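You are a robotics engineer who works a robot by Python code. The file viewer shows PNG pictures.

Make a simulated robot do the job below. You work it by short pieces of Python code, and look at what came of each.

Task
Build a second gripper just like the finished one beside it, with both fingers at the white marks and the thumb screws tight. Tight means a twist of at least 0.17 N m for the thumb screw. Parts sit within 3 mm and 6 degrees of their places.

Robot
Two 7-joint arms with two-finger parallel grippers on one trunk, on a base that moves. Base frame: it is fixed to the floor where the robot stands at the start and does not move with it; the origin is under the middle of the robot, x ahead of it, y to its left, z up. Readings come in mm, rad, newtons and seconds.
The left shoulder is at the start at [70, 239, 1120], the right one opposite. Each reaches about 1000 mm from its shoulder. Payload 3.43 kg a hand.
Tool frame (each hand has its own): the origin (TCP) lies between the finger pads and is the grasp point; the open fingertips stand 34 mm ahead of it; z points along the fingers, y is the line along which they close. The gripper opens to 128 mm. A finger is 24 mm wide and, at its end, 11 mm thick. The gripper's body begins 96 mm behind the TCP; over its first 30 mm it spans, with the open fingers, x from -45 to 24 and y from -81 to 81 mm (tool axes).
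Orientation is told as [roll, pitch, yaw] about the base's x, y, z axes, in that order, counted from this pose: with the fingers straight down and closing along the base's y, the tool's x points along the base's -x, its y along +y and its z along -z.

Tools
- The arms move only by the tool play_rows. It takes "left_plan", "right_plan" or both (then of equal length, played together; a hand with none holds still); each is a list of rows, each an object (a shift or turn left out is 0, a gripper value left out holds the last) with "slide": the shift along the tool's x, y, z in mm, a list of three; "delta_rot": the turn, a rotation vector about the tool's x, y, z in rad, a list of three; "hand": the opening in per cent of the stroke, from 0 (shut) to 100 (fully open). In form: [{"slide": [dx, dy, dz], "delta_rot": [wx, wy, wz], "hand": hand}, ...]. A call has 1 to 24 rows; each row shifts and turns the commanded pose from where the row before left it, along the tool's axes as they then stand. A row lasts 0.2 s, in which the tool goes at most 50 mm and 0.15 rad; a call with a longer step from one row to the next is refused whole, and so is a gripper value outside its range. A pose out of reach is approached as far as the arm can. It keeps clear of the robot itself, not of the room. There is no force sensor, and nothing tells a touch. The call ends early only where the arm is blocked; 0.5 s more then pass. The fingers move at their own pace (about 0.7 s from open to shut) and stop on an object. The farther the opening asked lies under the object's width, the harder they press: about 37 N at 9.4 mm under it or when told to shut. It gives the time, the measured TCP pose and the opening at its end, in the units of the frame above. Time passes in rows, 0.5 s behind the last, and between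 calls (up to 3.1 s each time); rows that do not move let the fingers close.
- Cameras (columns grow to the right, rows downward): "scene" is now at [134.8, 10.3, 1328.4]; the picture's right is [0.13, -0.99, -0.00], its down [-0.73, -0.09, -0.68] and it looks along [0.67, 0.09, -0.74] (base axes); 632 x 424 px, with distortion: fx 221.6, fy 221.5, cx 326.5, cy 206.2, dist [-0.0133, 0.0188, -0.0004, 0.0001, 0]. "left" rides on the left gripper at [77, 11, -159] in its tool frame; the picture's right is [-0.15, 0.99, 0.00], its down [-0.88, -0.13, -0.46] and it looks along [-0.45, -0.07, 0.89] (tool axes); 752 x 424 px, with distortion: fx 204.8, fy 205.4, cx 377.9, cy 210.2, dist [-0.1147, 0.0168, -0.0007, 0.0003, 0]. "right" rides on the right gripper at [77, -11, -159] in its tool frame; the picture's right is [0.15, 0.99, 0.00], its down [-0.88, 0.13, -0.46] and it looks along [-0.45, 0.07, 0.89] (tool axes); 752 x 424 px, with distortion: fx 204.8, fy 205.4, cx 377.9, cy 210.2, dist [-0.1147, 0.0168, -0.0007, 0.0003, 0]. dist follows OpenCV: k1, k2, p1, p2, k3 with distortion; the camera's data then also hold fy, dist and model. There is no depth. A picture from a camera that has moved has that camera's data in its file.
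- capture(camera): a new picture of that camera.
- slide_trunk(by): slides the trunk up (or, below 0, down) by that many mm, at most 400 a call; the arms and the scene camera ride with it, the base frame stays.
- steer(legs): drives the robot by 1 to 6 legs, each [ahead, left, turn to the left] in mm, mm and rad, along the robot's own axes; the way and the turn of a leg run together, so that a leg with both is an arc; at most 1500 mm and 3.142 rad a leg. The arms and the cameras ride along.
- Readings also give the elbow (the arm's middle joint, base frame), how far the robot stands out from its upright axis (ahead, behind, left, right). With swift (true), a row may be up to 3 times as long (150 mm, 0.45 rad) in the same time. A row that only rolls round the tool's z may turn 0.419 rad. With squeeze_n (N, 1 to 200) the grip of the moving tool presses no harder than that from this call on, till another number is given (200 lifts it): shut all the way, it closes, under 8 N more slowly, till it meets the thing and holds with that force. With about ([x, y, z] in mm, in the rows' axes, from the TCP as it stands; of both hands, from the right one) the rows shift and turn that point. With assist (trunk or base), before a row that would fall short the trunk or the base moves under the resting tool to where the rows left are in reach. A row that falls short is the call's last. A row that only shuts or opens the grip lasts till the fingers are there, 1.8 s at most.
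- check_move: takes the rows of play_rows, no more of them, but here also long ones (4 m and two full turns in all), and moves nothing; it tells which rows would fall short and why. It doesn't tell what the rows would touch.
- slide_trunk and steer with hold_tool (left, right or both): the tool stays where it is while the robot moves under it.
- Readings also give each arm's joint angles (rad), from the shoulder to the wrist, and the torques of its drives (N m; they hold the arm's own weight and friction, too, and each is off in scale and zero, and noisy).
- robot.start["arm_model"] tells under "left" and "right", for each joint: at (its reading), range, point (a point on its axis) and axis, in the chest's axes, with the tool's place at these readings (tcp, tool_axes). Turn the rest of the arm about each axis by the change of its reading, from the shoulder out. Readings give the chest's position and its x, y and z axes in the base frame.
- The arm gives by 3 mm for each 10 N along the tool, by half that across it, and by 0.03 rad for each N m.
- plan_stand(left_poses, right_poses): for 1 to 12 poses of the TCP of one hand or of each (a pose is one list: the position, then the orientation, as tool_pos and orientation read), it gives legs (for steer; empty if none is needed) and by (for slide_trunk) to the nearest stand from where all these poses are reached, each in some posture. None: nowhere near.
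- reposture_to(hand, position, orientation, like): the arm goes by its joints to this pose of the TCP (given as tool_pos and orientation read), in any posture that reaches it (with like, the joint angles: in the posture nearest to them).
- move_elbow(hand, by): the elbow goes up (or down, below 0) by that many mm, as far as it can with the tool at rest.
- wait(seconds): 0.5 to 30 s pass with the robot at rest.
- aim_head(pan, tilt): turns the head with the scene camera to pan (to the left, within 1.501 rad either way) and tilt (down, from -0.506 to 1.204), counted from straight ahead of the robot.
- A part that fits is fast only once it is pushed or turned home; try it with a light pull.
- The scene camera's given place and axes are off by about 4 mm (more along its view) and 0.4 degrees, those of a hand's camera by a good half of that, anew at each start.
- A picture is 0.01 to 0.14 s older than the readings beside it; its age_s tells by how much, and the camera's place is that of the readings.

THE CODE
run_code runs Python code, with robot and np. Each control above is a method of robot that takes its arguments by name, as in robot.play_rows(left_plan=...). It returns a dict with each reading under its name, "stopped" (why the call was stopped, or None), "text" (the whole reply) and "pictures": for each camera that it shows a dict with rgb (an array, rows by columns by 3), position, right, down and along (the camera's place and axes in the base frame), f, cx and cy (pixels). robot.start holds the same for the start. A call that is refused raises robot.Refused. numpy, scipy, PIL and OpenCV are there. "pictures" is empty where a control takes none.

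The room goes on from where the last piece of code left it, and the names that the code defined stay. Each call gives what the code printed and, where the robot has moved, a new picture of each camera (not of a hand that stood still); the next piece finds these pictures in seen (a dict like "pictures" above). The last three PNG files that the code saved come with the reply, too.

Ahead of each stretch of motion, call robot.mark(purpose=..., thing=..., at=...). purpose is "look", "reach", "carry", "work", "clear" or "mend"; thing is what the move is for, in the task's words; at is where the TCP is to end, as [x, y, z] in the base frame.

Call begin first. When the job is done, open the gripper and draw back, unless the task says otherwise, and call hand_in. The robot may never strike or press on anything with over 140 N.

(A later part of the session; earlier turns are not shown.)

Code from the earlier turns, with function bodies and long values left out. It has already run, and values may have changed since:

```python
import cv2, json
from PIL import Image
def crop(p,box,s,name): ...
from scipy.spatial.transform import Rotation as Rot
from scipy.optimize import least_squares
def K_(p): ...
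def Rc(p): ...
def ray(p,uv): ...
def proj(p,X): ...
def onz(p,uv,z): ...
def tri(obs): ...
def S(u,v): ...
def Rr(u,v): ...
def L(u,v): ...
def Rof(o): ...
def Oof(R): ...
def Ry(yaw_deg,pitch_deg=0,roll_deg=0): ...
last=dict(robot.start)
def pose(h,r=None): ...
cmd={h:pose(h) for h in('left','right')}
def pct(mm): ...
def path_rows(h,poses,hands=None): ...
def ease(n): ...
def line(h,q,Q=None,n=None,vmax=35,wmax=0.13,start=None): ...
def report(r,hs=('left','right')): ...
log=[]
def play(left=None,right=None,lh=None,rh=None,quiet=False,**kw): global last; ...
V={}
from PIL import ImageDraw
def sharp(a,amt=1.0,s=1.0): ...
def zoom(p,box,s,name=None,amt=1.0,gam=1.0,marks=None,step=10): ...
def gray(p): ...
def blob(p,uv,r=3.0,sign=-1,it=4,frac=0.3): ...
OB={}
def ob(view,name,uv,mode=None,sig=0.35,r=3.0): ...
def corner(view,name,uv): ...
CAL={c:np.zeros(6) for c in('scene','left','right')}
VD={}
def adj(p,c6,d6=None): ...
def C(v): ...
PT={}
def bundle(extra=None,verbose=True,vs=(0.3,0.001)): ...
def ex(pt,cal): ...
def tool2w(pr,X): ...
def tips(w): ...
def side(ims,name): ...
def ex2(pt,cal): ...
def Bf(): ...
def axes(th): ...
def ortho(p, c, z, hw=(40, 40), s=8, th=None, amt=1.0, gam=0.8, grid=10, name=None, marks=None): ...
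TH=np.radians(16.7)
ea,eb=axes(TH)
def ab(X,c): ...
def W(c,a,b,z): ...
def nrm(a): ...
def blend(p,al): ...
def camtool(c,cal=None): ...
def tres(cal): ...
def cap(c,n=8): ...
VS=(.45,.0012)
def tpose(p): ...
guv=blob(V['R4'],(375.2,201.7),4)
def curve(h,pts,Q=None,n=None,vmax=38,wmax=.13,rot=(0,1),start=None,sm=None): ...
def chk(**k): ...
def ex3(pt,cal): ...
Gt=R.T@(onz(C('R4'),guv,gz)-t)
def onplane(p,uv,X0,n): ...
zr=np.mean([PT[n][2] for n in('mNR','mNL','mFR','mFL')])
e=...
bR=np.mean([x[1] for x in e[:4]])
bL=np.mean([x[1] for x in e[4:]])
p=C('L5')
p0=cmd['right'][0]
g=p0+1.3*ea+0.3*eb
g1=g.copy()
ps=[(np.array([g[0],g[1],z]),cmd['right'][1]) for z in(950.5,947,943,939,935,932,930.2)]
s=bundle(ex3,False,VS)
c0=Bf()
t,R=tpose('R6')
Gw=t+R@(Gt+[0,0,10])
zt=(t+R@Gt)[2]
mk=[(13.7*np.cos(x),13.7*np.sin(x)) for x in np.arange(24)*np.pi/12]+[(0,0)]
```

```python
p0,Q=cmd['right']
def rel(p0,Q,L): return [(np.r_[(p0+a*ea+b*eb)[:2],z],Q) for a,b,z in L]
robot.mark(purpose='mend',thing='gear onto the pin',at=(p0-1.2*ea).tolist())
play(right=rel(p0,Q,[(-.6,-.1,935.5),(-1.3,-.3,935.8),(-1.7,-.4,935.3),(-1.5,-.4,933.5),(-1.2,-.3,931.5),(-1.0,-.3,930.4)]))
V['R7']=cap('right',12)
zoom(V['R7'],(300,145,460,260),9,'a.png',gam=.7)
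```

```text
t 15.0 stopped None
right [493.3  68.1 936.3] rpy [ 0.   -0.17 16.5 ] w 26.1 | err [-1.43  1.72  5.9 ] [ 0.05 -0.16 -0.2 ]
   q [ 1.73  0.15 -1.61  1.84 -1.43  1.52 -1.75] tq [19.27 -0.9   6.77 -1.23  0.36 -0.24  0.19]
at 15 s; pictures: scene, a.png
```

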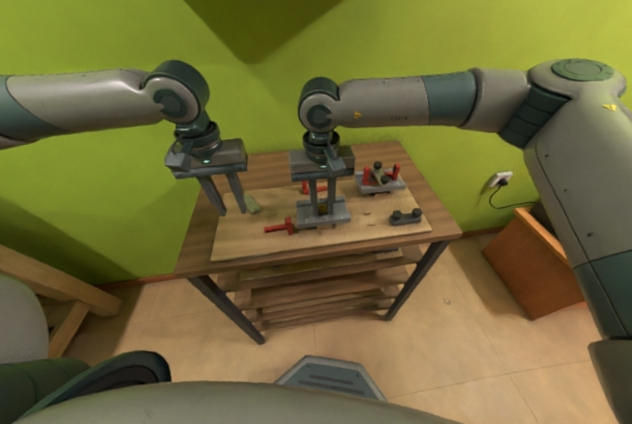

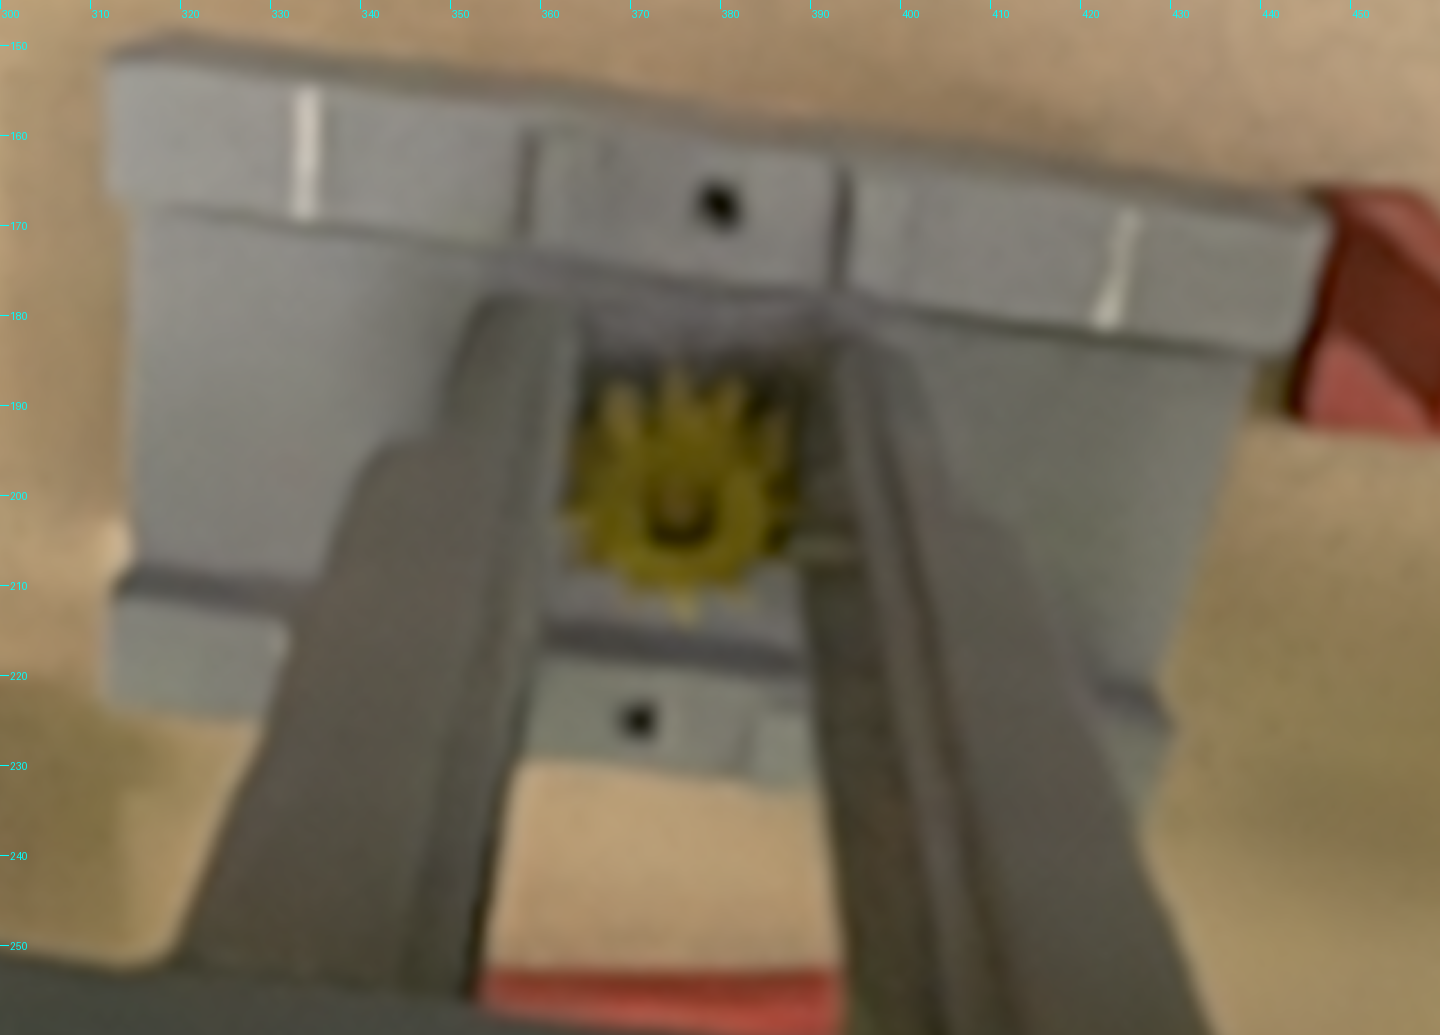

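```python
for n,uv,m in(('hN',(379.8,167.7),'d'),('hF',(370.9,225),'d'),('mNR',(334.0,162.2),None),('mNL',(424.3,174.8),None)): ob('R7',n,uv,m,sig=.25)
for n in('cN','cM'): ob('R7',n,proj(C('R7'),PT[n])[0],'d',r=2.5)
corner('R7','bNR',proj(C('R7'),PT['bNR'])[0]); corner('R7','bNL',proj(C('R7'),PT['bNL'])[0])
VS=(.6,.0015)
s=bundle(ex3,False,VS); c0=Bf(); print(s.cost,c0,VD['R7'],PT['gear'])
t,R=tpose('R4'); Gt=R.T@(onz(C('R4'),guv,PT['gear'][2])-t); print('Gt',Gt)
for v in('R5','R6','R7'):
    t,R=tpose(v); print(v,'tcp',t,np.degrees(Oof(R)),'gear bottom',ab(t+R@(Gt+[0,0,10]),c0),V[v]['raw'][0],V[v]['tool'][0])
AM=robot.start['arm_model']
def fk(h,q,r=None):
    r=r or last; m=AM[h]; T=np.eye(4); ax=[];pts=[]
    for i in range(7):
        a=np.array(m['axis'][i]); a/=np.linalg.norm(a); p=np.array(m['point'][i])
        ax.append(T[:3,:3]@a); pts.append(T[:3,:3]@p+T[:3,3])
        Ri=Rot.from_rotvec(a*(q[i]-m['at'][i])).as_matrix(); Ti=np.eye(4); Ti[:3,:3]=Ri; Ti[:3,3]=p-Ri@p; T=T@Ti
    Cc=np.array(r['chest axes']).T; cp=np.array(r['chest position'])
    tcp=T[:3,:3]@np.array(m['tcp'])+T[:3,3]; R=T[:3,:3]@np.array(m['tool_axes']).T
    J=np.array([np.r_[Cc@np.cross(a,tcp-p)/1000,Cc@a] for a,p in zip(ax,pts)]).T
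    return cp+Cc@tcp,Cc@R,J
for r in log[-3:]:
    p,R,J=fk('right',r['right_joint angles'],r); dt=np.array(r['right_joint torques'])-np.array(log[-3]['right_joint torques'])
    Jt=np.array([J[:3,i]+np.cross(J[3:,i],R@[-.008,0,.037]) for i in range(7)])
    print(p,np.array(r['right_joint angles'])*1000,r['chest position'],'F',-np.linalg.lstsq(Jt/np.array([1,1,1,1,.2,.2,.2])[:,None],dt/np.array([1,1,1,1,.2,.2,.2]),rcond=None)[0])
t,R=tpose('R7'); zt=(t+R@Gt)[2]
side([ortho(C('R7'),c0,zt,(10,10),35,grid=2,gam=.6),ortho(C('R4'),tpose('R4')[0]+tpose('R4')[1]@Gt,PT['gear'][2],(10,10),35,grid=2,gam=.6)],'a.png')
ortho(C('R7'),c0,zr,(45,70),10,name='b.png')
```

```text
R7 bNR [146.99  92.32] [147.57  92.27]
R7 bNL [594.05 159.23] [594.17 158.88]
53.64747391788153 [502.2   68.56 902.1 ] [-0.75  0.43 -0.3   0.   -0.    0.  ] [ 571.27 -103.63  867.65]
Gt [-8.13 -0.08 27.59]
R5 tcp [493.58  66.   952.22] [-0.01  0.1  16.5 ] gear bottom [ -0.93  -0.08 914.62] [ 423.4   33.5 1111.3] [492.7  66.1 951.8]
R6 tcp [494.81  67.12 936.8 ] [-0.28 -0.07 16.39] gear bottom [  0.69   0.44 899.22] [ 423.9   35.9 1095.1] [496.1  66.7 938. ]
R7 tcp [493.98  66.64 936.8 ] [-0.05 -0.23 16.56] gear bottom [ -0.14   0.39 899.24] [ 422.1   33.8 1095. ] [493.3  68.1 936.3]
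[488.53  65.66 953.35] [ 1751.   155. -1592.  1833. -1398.  1532. -1758.] [3.4, 1.3, 1120.6] F [-0. -0. -0.]
[490.83  66.39 939.28] [ 1728.   148. -1609.  1831. -1429.  1520. -1754.] [3.6, -0.2, 1122.1] F [ 0.14 -2.64 10.5 ]
[490.08  65.2  939.72] [ 1728.   154. -1607.  1840. -1431.  1518. -1751.] [3.8, 0.2, 1122.1] F [ 0.83 -1.14 10.49]
at 15 s; pictures: a.png, b.png
```

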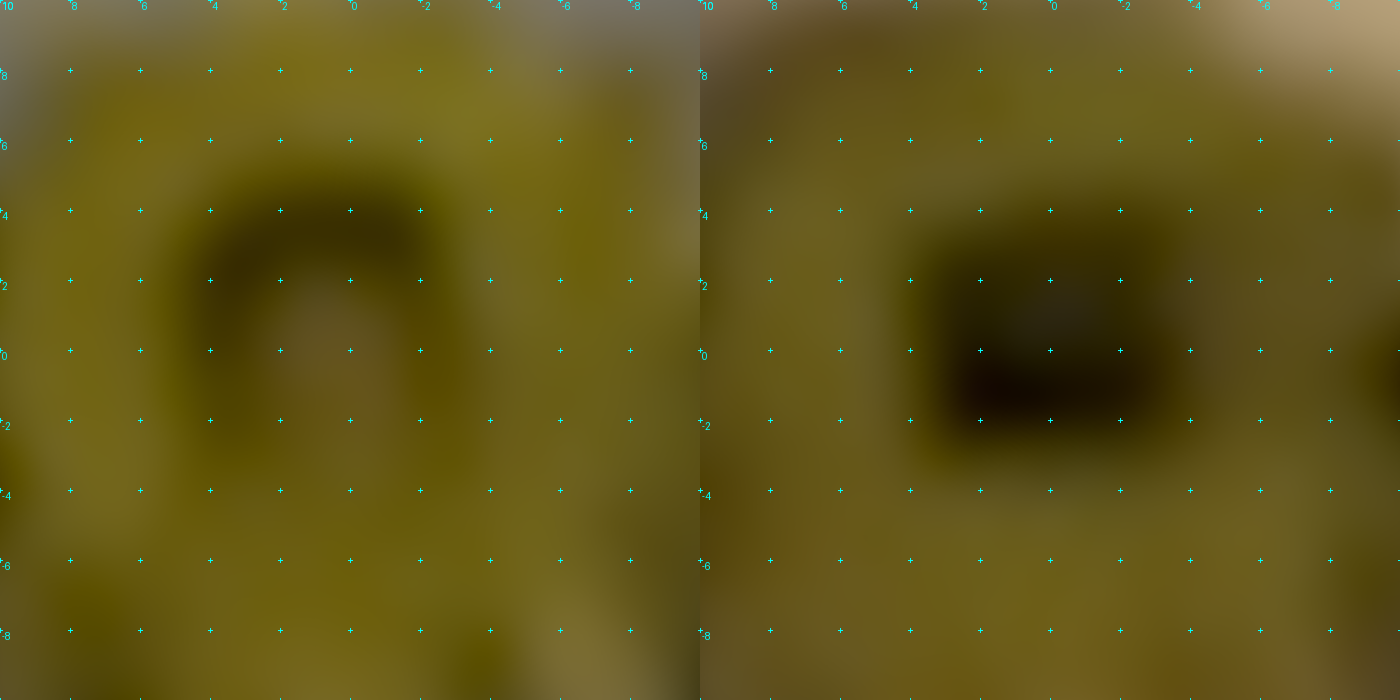

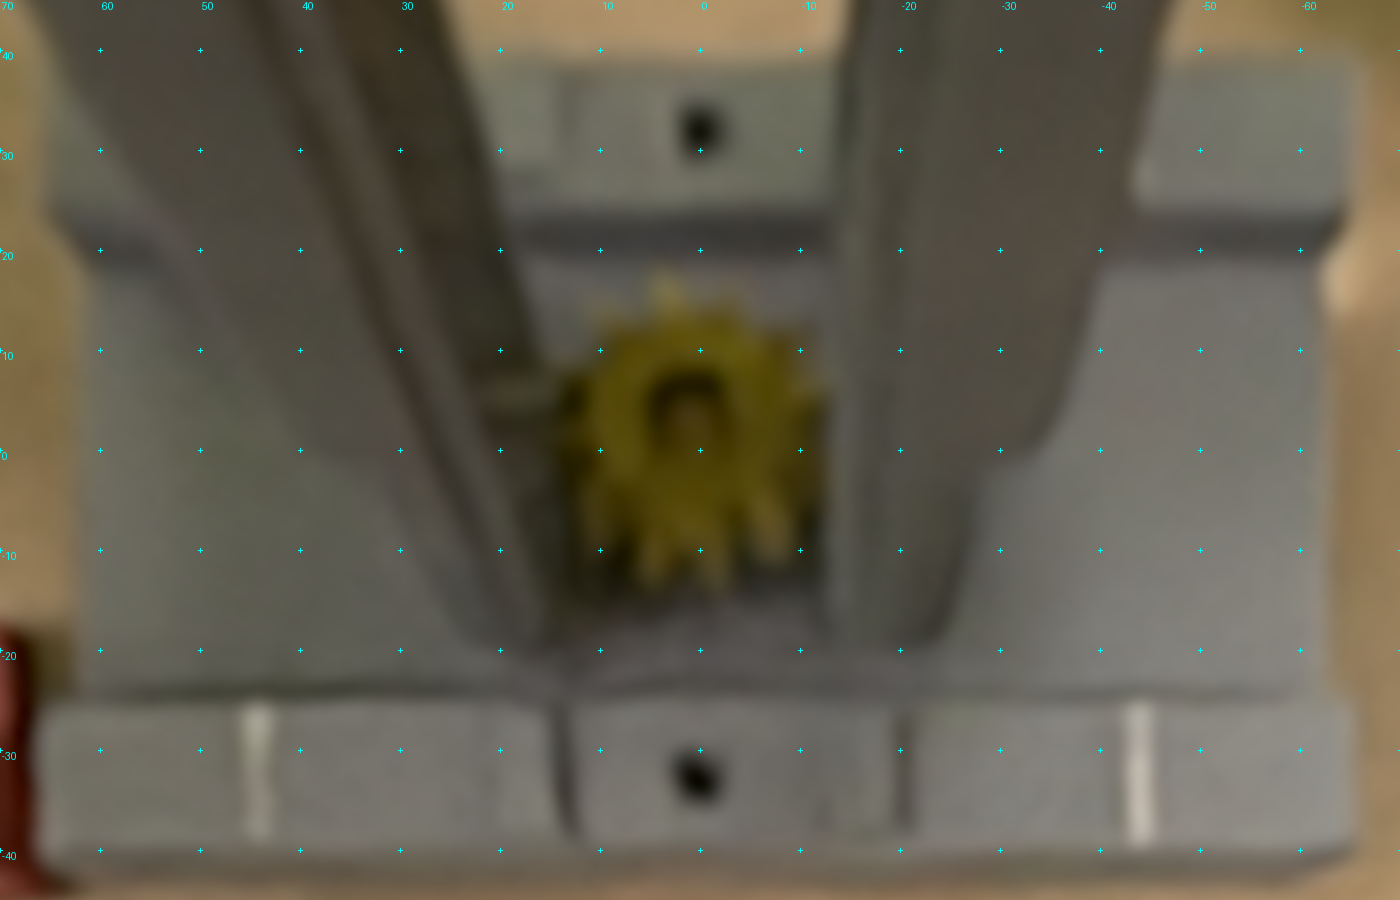

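```python
p0,Q=cmd['right']
play(right=rel(p0,Q,[(-.4,-.5,934.5),(-.9,-1.1,934.8),(-1.4,-1.6,934.5),(-1.4,-1.5,933),(-1.1,-1.2,931.5),(-.9,-1.0,930.4)]))
V['R8']=cap('right',12)
zoom(V['R8'],(300,145,460,260),9,'a.png',gam=.7)
```

```text
t 16.3 stopped None
right [493.7  67.6 936. ] rpy [ 0.23 -0.29 16.67] w 26.1 | err [-0.46  2.44  5.6 ] [ 0.3  -0.21 -0.03]
   q [ 1.73  0.16 -1.61  1.84 -1.44  1.51 -1.75] tq [19.27  0.51  6.38  0.49  0.87  0.59  0.08]
at 16 s; pictures: scene, a.png
```

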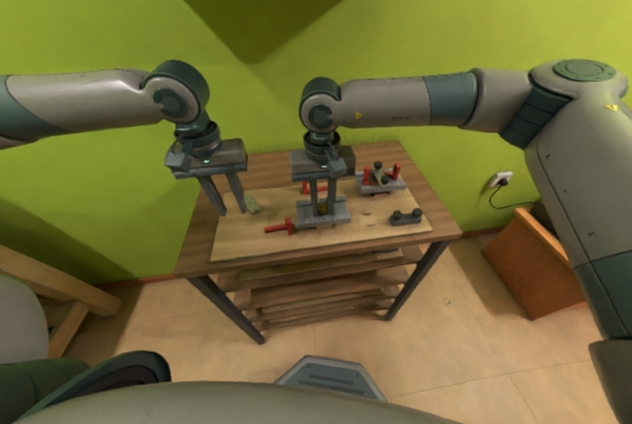

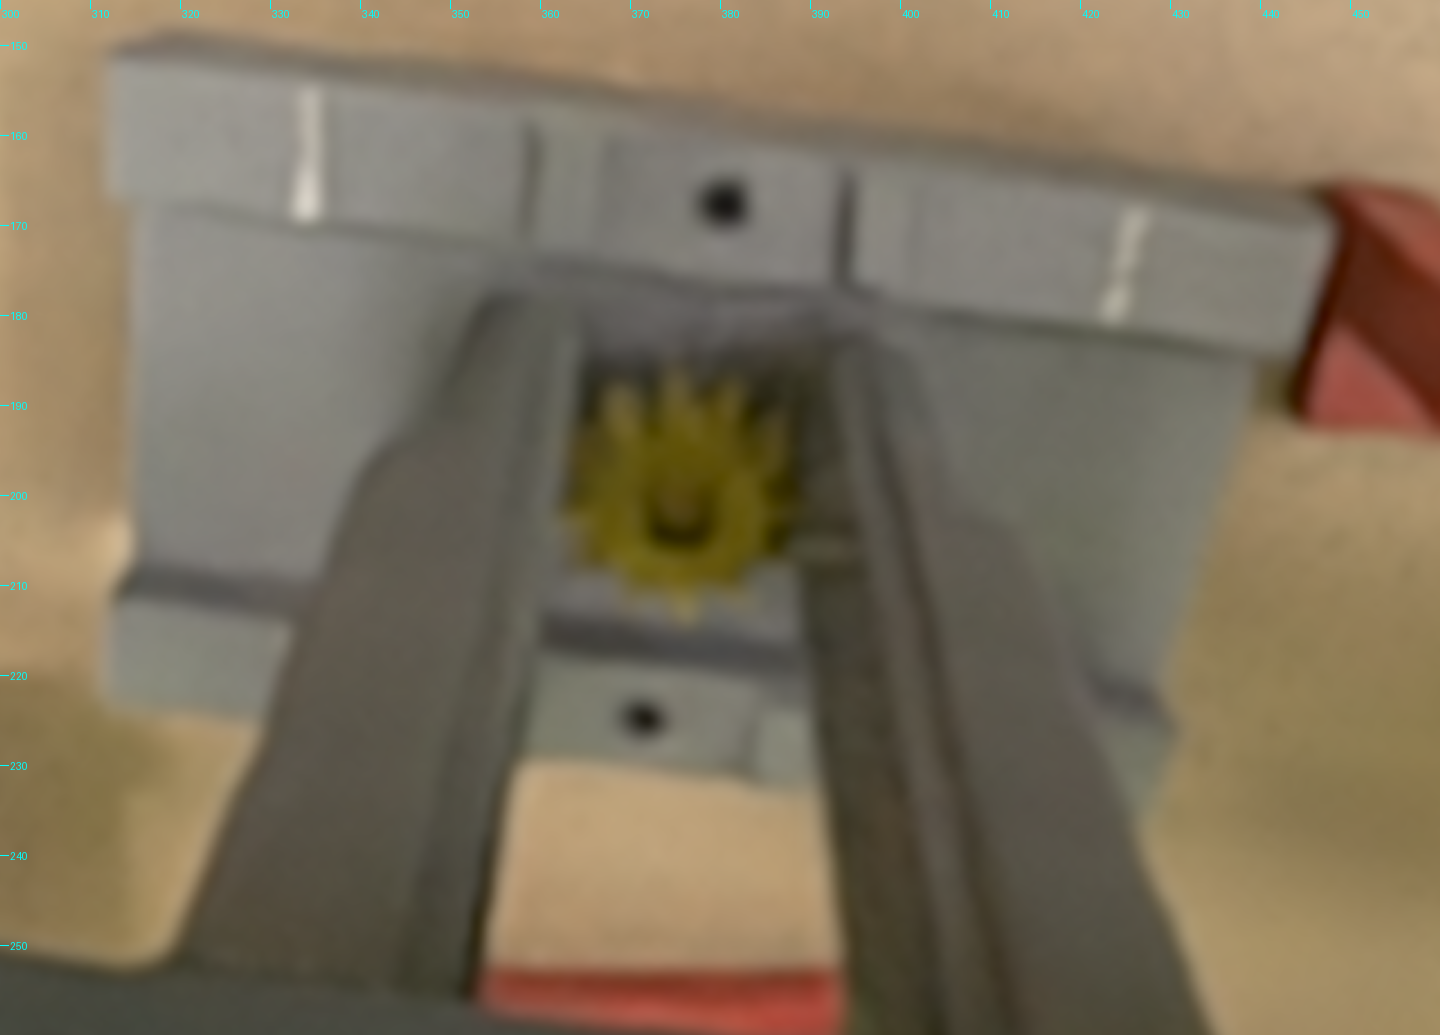

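```python
def addview(v,extra=(),sig=.25,names=('hN','hF')):
    p=C(v)
    for n in names: ob(v,n,proj(p,PT[n])[0],'d',sig=sig)
    for n in extra: ob(v,n,proj(p,PT[n])[0],'d',r=2.5)
def markpt(v,n):
    # centre of a white mark, from a top view of the rail
    p=C(v); X=PT[n]
    for _ in range(2):
        a=ortho(p,X,X[2],(10,5),5,grid=None,amt=0,gam=1).mean(-1)
        w=a-np.median(np.c_[a[:,:10],a[:,-10:]],axis=1)[:,None]; w[:,:10]=0; w[:,-10:]=0
        pb=np.clip(w[25:75].mean(0),0,None); pb=np.clip(pb-.25*pb.max(),0,None); jb=(pb*np.arange(len(pb))).sum()/pb.sum()
        pa=w[:,int(jb)-6:int(jb)+8].mean(1); on=np.where(pa>.45*np.median(pa[25:75]))[0]; ia=(on[0]+on[-1])/2
        X=X+(10-ia/5)*ea+(5-jb/5)*eb
    return proj(p,X)[0]
def fitview(v,names):
    # adjust only this view's pose to the known points
    p=V[v]; X=np.array([PT[n] for n in names]); uv=np.array([OB[v,n][0] for n in names]); sg=np.array([OB[v,n][1] for n in names])[:,None]
    sc=np.array([1,1,1,.001,.001,.001])
    f=lambda x: np.r_[((proj(adj(p,CAL[p['cam']],x*sc),X)-uv)/sg).ravel(),x*sc/np.array([VS[0]]*3+[VS[1]]*3)]
    s=least_squares(f,np.zeros(6),loss='soft_l1',f_scale=2.); VD[v]=s.x*sc
    print(v,'fit',s.x,{n:np.round(r,1).tolist() for n,r in zip(names,proj(C(v),X)-uv)})
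def locate(v,holes=('hN','hF'),marks=('mNR','mNL'),corners=()):
    for it in range(2):
        for n in holes: ob(v,n,proj(C(v),PT[n])[0],'d',sig=.25 if n[0]=='h' else .35,r=3 if n[0]=='h' else 2.5)
        for n in marks: ob(v,n,markpt(v,n),sig=.25)
        for n in corners:
            c=cv2.cornerSubPix(gray(V[v]),np.array([[proj(C(v),PT[n])[0]]],np.float32),(4,4),(-1,-1),(3,40,0.001))[0,0]; ob(v,n,c,sig=.6)
        if it==0:
            import io,contextlib
            with contextlib.redirect_stdout(io.StringIO()): fitview(v,list(holes)+list(marks)+list(corners))
        else: fitview(v,list(holes)+list(marks)+list(corners))
def gearinfo(v):
    locate(v,('hN','hF','cN','cM'),corners=('bNR','bNL'))
    t,R=tpose(v); print(v,'tcp',t,np.degrees(Oof(R)),'gear bottom',ab(t+R@(Gt+[0,0,10]),c0)); return (t+R@Gt)[2]
for v in('R6','R7','R8'): gearinfo(v)
p0,Q=cmd['right']
play(right=rel(p0,Q,[(.2,.2,935),(.5,.5,938.8)]))
V['R9']=cap('right',12); zt=gearinfo('R9')
side([ortho(C('R9'),c0,zt,(15,15),24,grid=2,gam=.6),zoom(V['R9'],(358,180,394,218),19,gam=.6)],'a.png')
```

```text
R6 fit [ 0.42 -0.66 -0.07 -0.45 -0.23  0.31] {'hN': [-0.1, -0.1], 'hF': [0.1, 0.0], 'cN': [-0.2, 0.3], 'cM': [0.0, 0.1], 'mNR': [0.1, 0.2], 'mNL': [0.1, -0.4], 'bNR': [-0.1, 0.1], 'bNL': [-0.1, -0.1]}
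R6 tcp [494.77  67.24 936.81] [-0.29 -0.07 16.4 ] gear bottom [  0.69   0.57 899.23]
R7 fit [-0.64  0.31 -0.36  0.57 -0.02  0.42] {'hN': [-0.2, 0.1], 'hF': [-0.2, 0.3], 'cN': [0.2, -0.2], 'cM': [0.1, 0.0], 'mNR': [0.0, 0.1], 'mNL': [0.1, -0.4], 'bNR': [0.3, -0.4], 'bNL': [0.1, 0.2]}
R7 tcp [493.83  66.68 936.8 ] [-0.06 -0.24 16.56] gear bottom [ -0.27   0.47 899.24]
R8 fit [-0.65  0.45 -0.49  0.53  0.52 -0.87] {'hN': [-0.1, 0.1], 'hF': [-0.2, 0.4], 'cN': [0.3, -0.4], 'cM': [-0.0, 0.1], 'mNR': [0.1, -0.5], 'mNL': [-0.1, 0.2], 'bNR': [0.1, -0.4], 'bNL': [0.2, 0.1]}
R8 tcp [494.32  66.14 936.51] [ 0.18 -0.33 16.54] gear bottom [  0.11  -0.03 898.96]
t 17.2 stopped None
right [493.3  66.7 938.1] rpy [ 0.06  0.11 16.62] w 26.1 | err [-1.19  0.92 -0.7 ] [ 0.02  0.13 -0.08]
   q [ 1.75  0.15 -1.61  1.84 -1.41  1.51 -1.76] tq [24.34 -0.73 10.49 -1.31  0.47  0.2   0.2 ]
R9 fit [ 0.02  0.33 -0.36  0.26  0.39  0.01] {'hN': [-0.1, 0.3], 'hF': [-0.3, 0.2], 'cN': [0.3, -0.3], 'cM': [0.0, 0.1], 'mNR': [0.1, 0.1], 'mNL': [0.1, -0.4], 'bNR': [0.0, -0.9], 'bNL': [-0.3, 0.0]}
R9 tcp [493.86  66.03 938.24] [-0.04  0.14 16.6 ] gear bottom [ -0.68  -0.15 900.63]
at 17 s; pictures: scene, a.png
```

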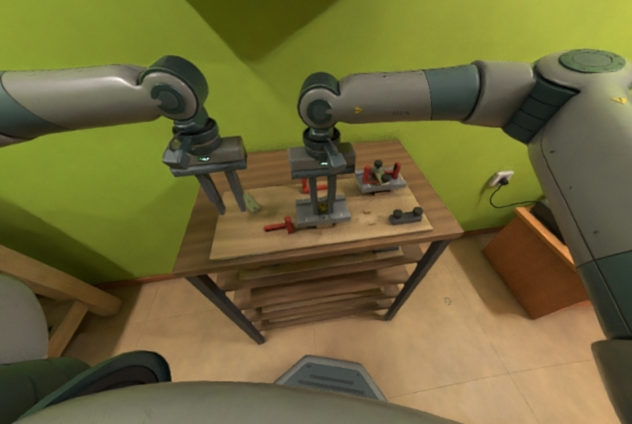

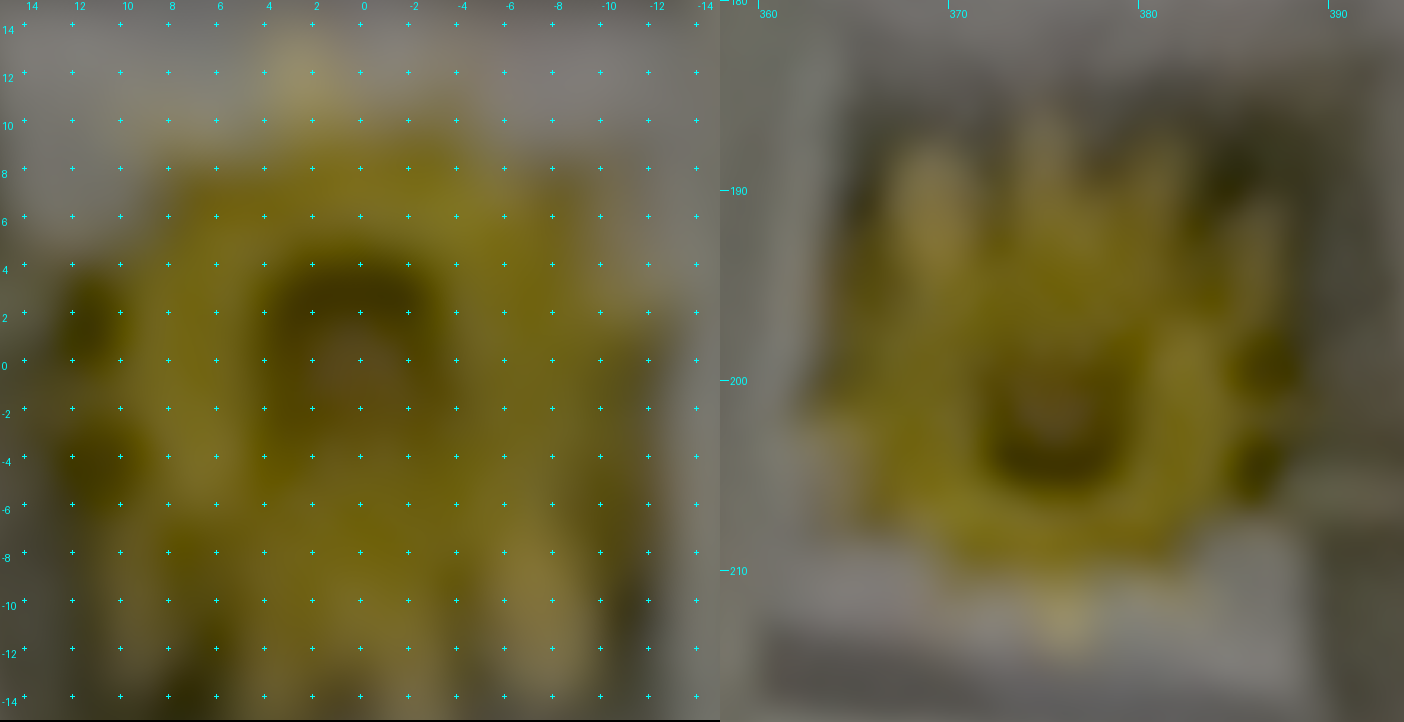

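```python
p0,Q=cmd['right']
play(right=rel(p0,Q,[(-.5,-.4,938.3),(-.5,-.4,937),(-.5,-.4,935.5),(-.5,-.4,933.5),(-.4,-.3,931.5),(-.3,-.3,930.4)]))
V['R10']=cap('right',12); zt=gearinfo('R10')
side([ortho(C('R10'),c0,zt,(15,15),24,grid=2,gam=.6),zoom(V['R10'],(358,180,394,218),19,gam=.6)],'a.png')
```

```text
t 18.7 stopped None
right [493.6  66.3 936.2] rpy [ 0.23 -0.17 16.62] w 26.1 | err [-0.69  0.89  5.8 ] [ 0.27 -0.1  -0.08]
   q [ 1.75  0.16 -1.62  1.84 -1.42  1.5  -1.76] tq [18.82  0.01  6.04 -1.09  0.19  0.86  0.18]
R10 fit [-0.23  0.13 -0.17  0.08  0.18  0.04] {'hN': [-0.2, 0.1], 'hF': [-0.3, 0.2], 'cN': [0.3, -0.4], 'cM': [-0.1, 0.1], 'mNR': [0.2, 0.0], 'mNL': [0.1, -0.1], 'bNR': [0.1, -0.3], 'bNL': [-0.0, -0.0]}
R10 tcp [494.34  65.79 936.81] [ 0.22 -0.26 16.57] gear bottom [ -0.02  -0.35 899.25]
at 19 s; pictures: scene, a.png
```

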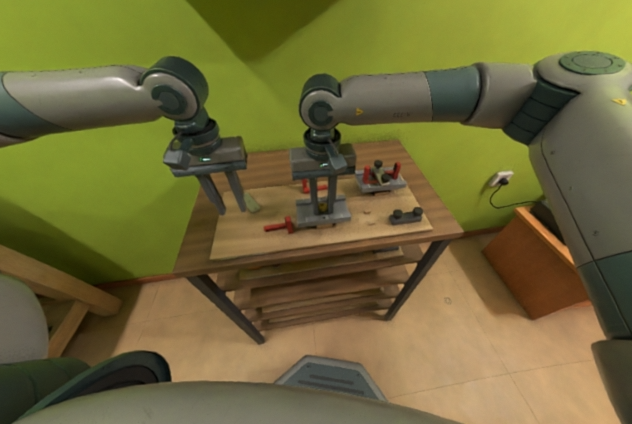

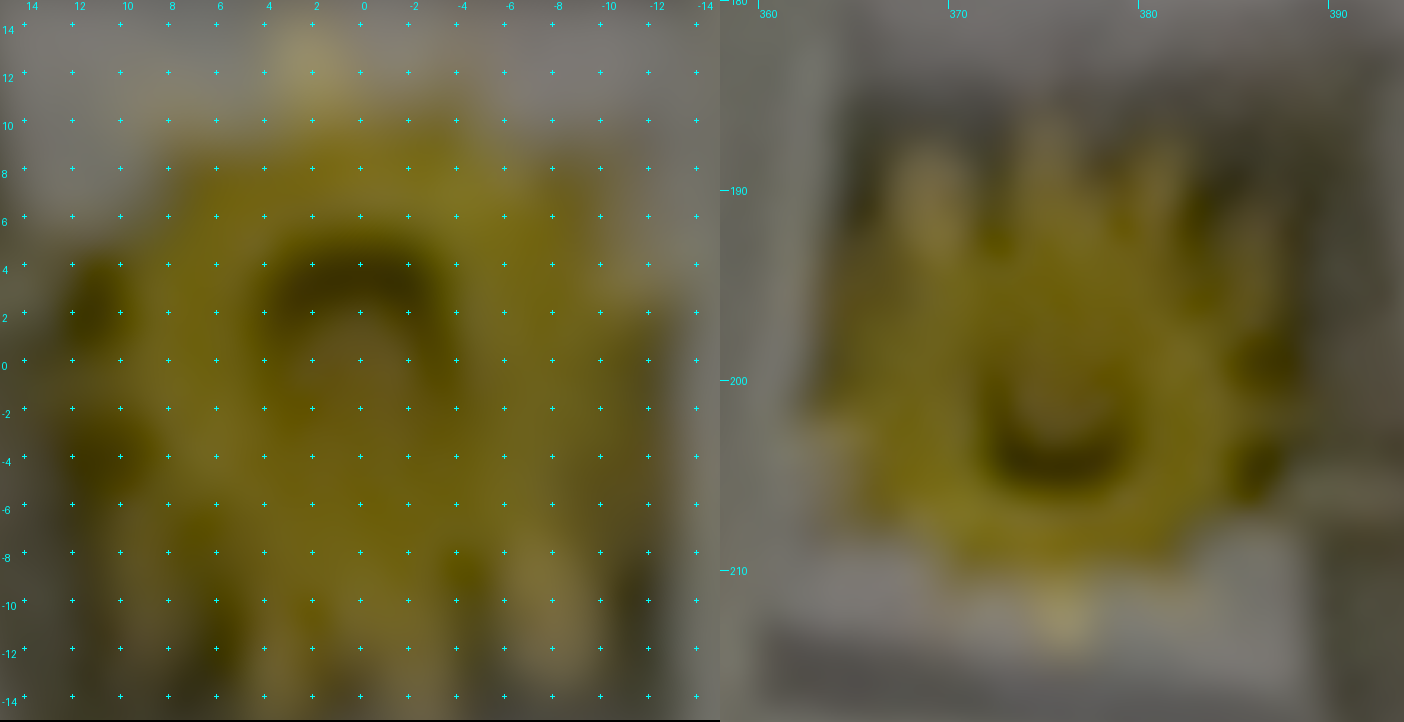

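```python
p0,Q=cmd['right']
play(right=rel(p0,Q,[(-.4,0,935.5),(-1.1,0.1,938.5),(-1.5,0.1,938.3),(-1.5,0.1,936.5),(-1.5,.1,934.5),(-1.4,.1,932),(-1.2,.1,930.4)]))
V['R11']=cap('right',12); zt=gearinfo('R11')
side([ortho(C('R11'),c0,zt,(15,15),24,grid=2,gam=.6),zoom(V['R11'],(358,180,394,218),19,gam=.6)],'a.png')
```

```text
t 20.2 stopped None
right [493.6  65.2 936.7] rpy [ 0.06 -0.46 16.44] w 26.1 | err [0.49 0.04 6.3 ] [ 0.19 -0.42 -0.26]
   q [ 1.75  0.16 -1.62  1.85 -1.42  1.5  -1.75] tq [19.15 -1.15  6.58  0.83  1.36  0.2   0.23]
R11 fit [ 0.17  0.06  0.02 -0.13 -0.15  0.2 ] {'hN': [-0.1, -0.1], 'hF': [-0.1, 0.1], 'cN': [0.1, -0.2], 'cM': [0.1, -0.1], 'mNR': [0.1, 0.2], 'mNL': [0.1, 0.0], 'bNR': [0.2, -0.7], 'bNL': [-0.2, -0.3]}
R11 tcp [494.1   65.44 936.88] [ 0.07 -0.49 16.46] gear bottom [ -0.2   -0.73 899.35]
at 20 s; pictures: scene, a.png
```

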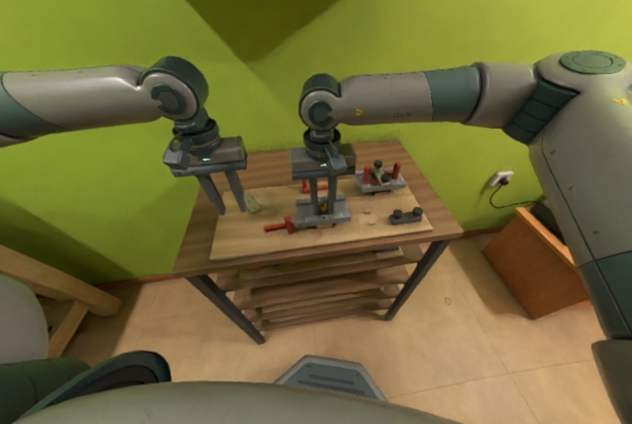

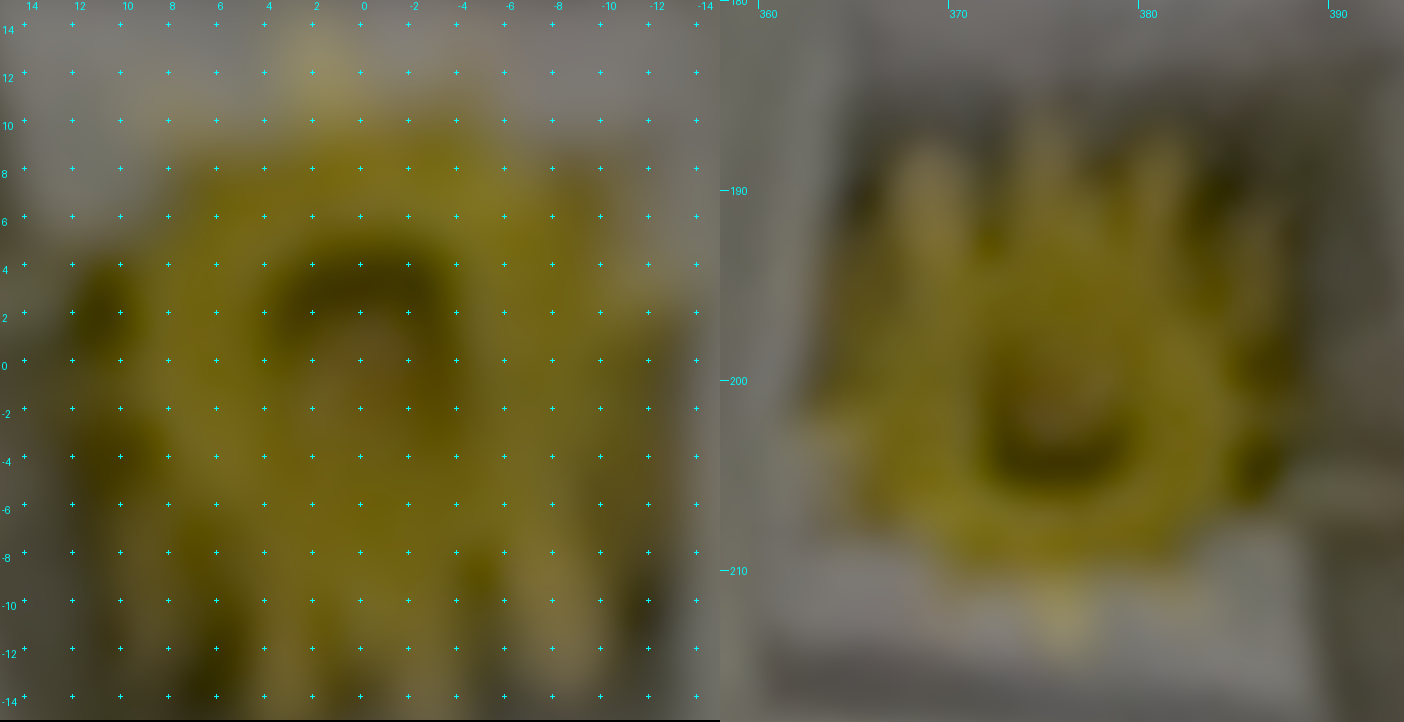

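```python
def sideview(p,c,hw=8,z0=888,z1=914,s=22,amt=1.0,gam=.7):
    # plane through the axis at c, facing the camera
    d=np.array(c)-p['position']; el=np.degrees(np.arctan2(np.hypot(*d[:2]),-d[2])); d[2]=0; d/=np.linalg.norm(d); r=np.array([d[1],-d[0],0])
    Z,U=np.meshgrid(z1-np.arange((z1-z0)*s)/s,-hw+np.arange(2*hw*s)/s,indexing='ij')
    X=np.array([c[0],c[1],0])+U[...,None]*r+Z[...,None]*np.array([0,0,1.])
    uv=proj(p,X.reshape(-1,3)).reshape(*Z.shape,2).astype(np.float32)
    a=sharp(p['f32'],amt); a=(255*(a/255)**gam).astype(np.float32)
    im=Image.fromarray(np.clip(cv2.remap(a,uv[...,0],uv[...,1],cv2.INTER_LANCZOS4),0,255).astype(np.uint8)); dr=ImageDraw.Draw(im)
    for z in range(z0,z1,2):
        dr.text((1,(z1-z)*s-5),str(z),fill=(0,255,255))
        for u in range(-hw+2,hw,2): dr.point(((u+hw)*s,(z1-z)*s),fill=(0,255,255)); dr.point(((u+hw)*s+1,(z1-z)*s),fill=(0,255,255))
    dr.text((30,2),'zen %.0f az %.0f'%(el,np.degrees(np.arctan2(d[1],d[0]))-16.7),fill=(255,255,0))
    return im
side([sideview(C(v),c0) for v in('R4','R3','R2','R1')],'a.png')
side([sideview(C(v),c0) for v in('S1','S2','L0','R0')],'b.png')
side([sideview(C(v),c,z0=850,z1=876,hw=16,s=16) for v,c in(('L1',PT['gear']),('L0',PT['gear']),('S1',PT['gear']))],'c.png')
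```

```text
at 20 s; pictures: a.png, b.png, c.png
```

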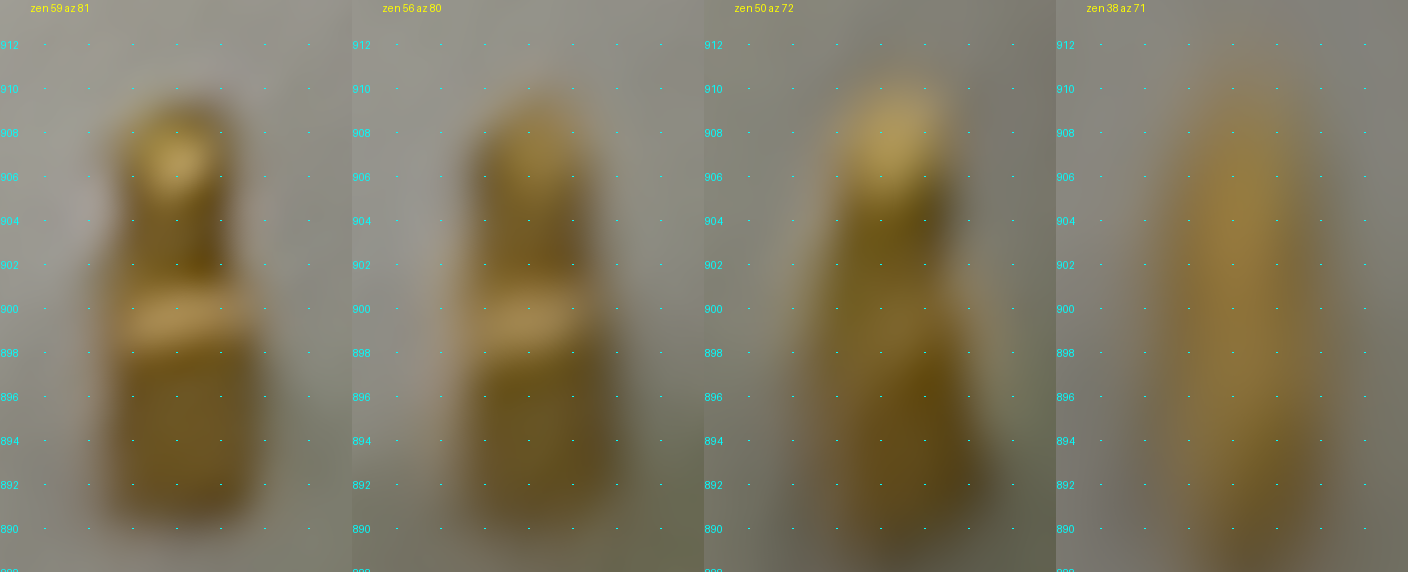

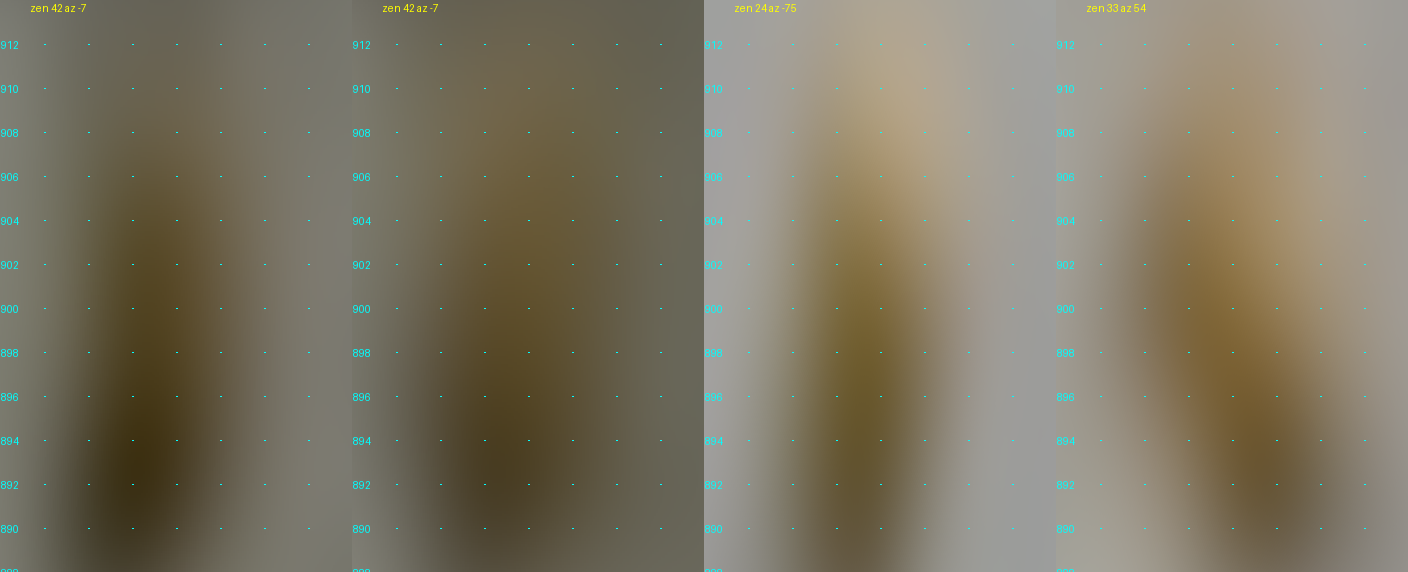

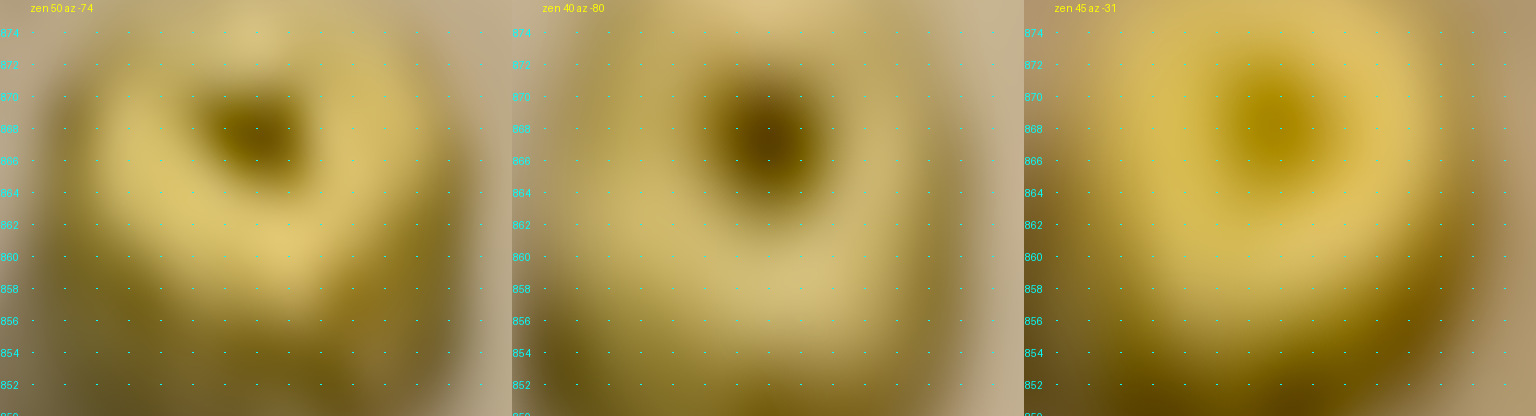

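```python
def rays(p,box,ss=5):
    x0,y0,x1,y1=box; u,v=np.meshgrid(x0-.5+(np.arange((x1-x0)*ss)+.5)/ss,y0-.5+(np.arange((y1-y0)*ss)+.5)/ss)
    xy=cv2.undistortPointsIter(np.stack([u,v],-1).reshape(-1,1,2),K_(p),np.array(p['dist'],float),None,None,(3,60,1e-9))[:,0]
    d=np.c_[xy,np.ones(len(xy))]@Rc(p); return np.array(p['position']),d.reshape(*u.shape,3)
def hitbox(o,d,c,yaw,h):
    Rz=Rot.from_euler('z',yaw).as_matrix(); oo=(o-c)@Rz; dd=d@Rz
    t1=(-h-oo)/dd; t2=(h-oo)/dd; tn=np.minimum(t1,t2); tf=np.maximum(t1,t2).min(-1); f=tn.argmax(-1); tn=tn.max(-1)
    return np.where(tn<tf,tn,np.inf),f
def hitcyl(o,d,c,r,z0,z1):
    oo=o[:2]-c[:2]; A=(d[...,:2]**2).sum(-1); B=d[...,:2]@oo; Cc=oo@oo-r*r; D=B*B-A*Cc; sq=np.sqrt(np.clip(D,0,None))
    ta,tb=(-B-sq)/A,(-B+sq)/A; tz0=(z1-o[2])/d[...,2]; tz1=(z0-o[2])/d[...,2]
    tn=np.maximum(ta,tz0); tf=np.minimum(tb,tz1); return np.where((D>0)&(tn<tf),tn,np.inf),(tz0>ta).astype(int)
def lsfit(lab,nl,img,ss,sig):
    H,Wd=img.shape[:2]; cols=[cv2.resize(cv2.GaussianBlur((lab==k).astype(np.float32),(0,0),sig*ss),(Wd,H),interpolation=cv2.INTER_AREA).ravel() for k in range(nl)]
    yy,xx=np.mgrid[:H,:Wd]; xx=(xx.ravel()-Wd/2)/Wd; yy=(yy.ravel()-H/2)/H
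    A=np.array(cols+[cols[0]*f for f in(xx,yy,xx*xx,yy*yy,xx*yy)]).T; Y=img.reshape(-1,3)
    co=np.linalg.solve(A.T@A+1e-3*np.eye(A.shape[1]),A.T@Y); M=A@co; return ((M-Y)**2).sum(),M.reshape(img.shape)
from scipy.optimize import minimize
dat=[]
for v in('R4','R3','R2'):
    p=C(v); uv=proj(p,[c0[0],c0[1],900])[0].round().astype(int); box=(uv[0]-15,uv[1]-10,uv[0]+15,uv[1]+10)
    dat.append((rays(p,box,6),V[v]['f32'][box[1]:box[3],box[0]:box[2]]))
def shaft(x,psi,show=False):
    s_,zs,rt,zt_,z0=x[:5]; tot=0; ims=[]
    for i,((o,d),img) in enumerate(dat):
        c=c0+x[5+i]*ea+x[8+i]*eb
        t1,f1=hitbox(o,d,np.array([c[0],c[1],(z0+zs)/2]),TH+np.radians(psi),np.array([s_/2,s_/2,(zs-z0)/2])); t2,f2=hitcyl(o,d,c,rt,zs,zt_)
        lab=np.where(np.minimum(t1,t2)==np.inf,0,np.where(t1<t2,1+f1,4+f2)); e,M=lsfit(lab,6,img,6,.6); tot+=e; ims+=[img,M]
    if show: return ims
    return tot+300*(np.array(x[8:11])**2).sum()
x=np.array([6.3,900.5,2.4,907.3,892.5,.3,.3,.3,0,0,0])
for psi in(0,-20,-10,10,20,35,-35):
    r=minimize(shaft,x,args=(psi,),method='Powell',options=dict(xtol=.03,ftol=2e-3,maxfev=700,direc=np.eye(11)*.3)); print(psi,round(r.fun),r.x)
    if psi==0: x=r.x
ims=shaft(x,0,True); Image.fromarray(np.clip(np.vstack([np.hstack(ims[0::2]),np.hstack(ims[1::2])])*1.4,0,255).astype(np.uint8)).resize((1440,640),Image.BICUBIC).save('a.png')
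def teeth(v,X,n=12,r0=10.3,r1=13.3,far=False):
    arr=ortho(C(v),X,X[2],(16,16),10,grid=None,amt=.5,gam=1); y=((arr[...,0]+arr[...,1])/2-arr[...,2])/(arr.sum(-1)+1)
    A,B=np.meshgrid(16-np.arange(320)/10,16-np.arange(320)/10,indexing='ij'); r=np.hypot(A,B); th=np.arctan2(B,A); m=(r>r0)&(r<r1)
    out=[]
    for k in n if np.iterable(n) else [n]:
        w=m*np.cos(th)**2*(A>0 if far else 1); yy=y-(y*w).sum()/w.sum(); z=(yy*w*np.exp(1j*k*th)).sum()/w.sum(); out.append((k,round(abs(z)*1000,1),round(np.degrees(np.angle(z))/k,1)))
    return out
for v in('R5','R6','R7','R9','R11'):
    t,R=tpose(v); X=t+R@(Gt+[-.7,.3,0]); print(v,teeth(v,X,(10,11,12,13,14,16)),teeth(v,X,12,far=True))
```

```text
0 152121 [  7.33 900.76   2.71 907.69 891.73   0.17   0.39   0.41   0.43  -0.03  -0.64]
-20 173137 [  6.65 900.48   2.75 907.62 891.24   0.3    0.51   0.4    0.53  -0.02  -0.34]
-10 164744 [  7.32 900.7    2.73 907.68 891.69   0.17   0.59   0.45   0.44   0.01  -0.64]
10 156824 [  6.57 900.61   2.75 907.73 891.12   0.19   0.45   0.33   0.54   0.34  -0.69]
20 166360 [  5.89 900.27   2.71 907.69 890.73   0.28   0.38   0.41   0.53   0.04  -0.64]
35 173821 [  5.57 898.57   2.92 907.78 890.68   0.27   0.48   0.38   0.37  -0.19  -0.52]
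-35 177156 [  5.93 898.27   2.86 907.79 890.86   0.28   0.45   0.23   0.45  -0.2   -0.64]
R5 [(10, np.float64(3.5), np.float64(8.2)), (11, np.float64(12.7), np.float64(8.0)), (12, np.float64(6.8), np.float64(9.9)), (13, np.float64(5.2), np.float64(5.6)), (14, np.float64(4.6), np.float64(9.3)), (16, np.float64(2.0), np.float64(10.8))] [(12, np.float64(16.3), np.float64(8.2))]
R6 [(10, np.float64(8.6), np.float64(13.8)), (11, np.float64(10.5), np.float64(9.7)), (12, np.float64(5.1), np.float64(10.6)), (13, np.float64(9.4), np.float64(8.8)), (14, np.float64(1.0), np.float64(-6.5)), (16, np.float64(1.0), np.float64(-3.4))] [(12, np.float64(17.1), np.float64(9.7))]
R7 [(10, np.float64(8.3), np.float64(13.2)), (11, np.float64(10.8), np.float64(9.9)), (12, np.float64(4.5), np.float64(11.2)), (13, np.float64(9.6), np.float64(9.1)), (14, np.float64(1.6), np.float64(-6.2)), (16, np.float64(1.2), np.float64(-2.5))] [(12, np.float64(16.9), np.float64(10.1))]
R9 [(10, np.float64(7.4), np.float64(13.1)), (11, np.float64(10.1), np.float64(10.3)), (12, np.float64(5.2), np.float64(11.4)), (13, np.float64(8.0), np.float64(8.9)), (14, np.float64(0.9), np.float64(-11.7)), (16, np.float64(1.1), np.float64(-4.1))] [(12, np.float64(16.4), np.float64(10.3))]
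R11 [(10, np.float64(5.3), np.float64(13.2)), (11, np.float64(12.8), np.float64(10.2)), (12, np.float64(4.0), np.float64(12.3)), (13, np.float64(10.4), np.float64(8.5)), (14, np.float64(2.2), np.float64(-7.9)), (16, np.float64(1.3), np.float64(-5.2))] [(12, np.float64(17.4), np.float64(10.0))]
at 20 s; pictures: a.png
```

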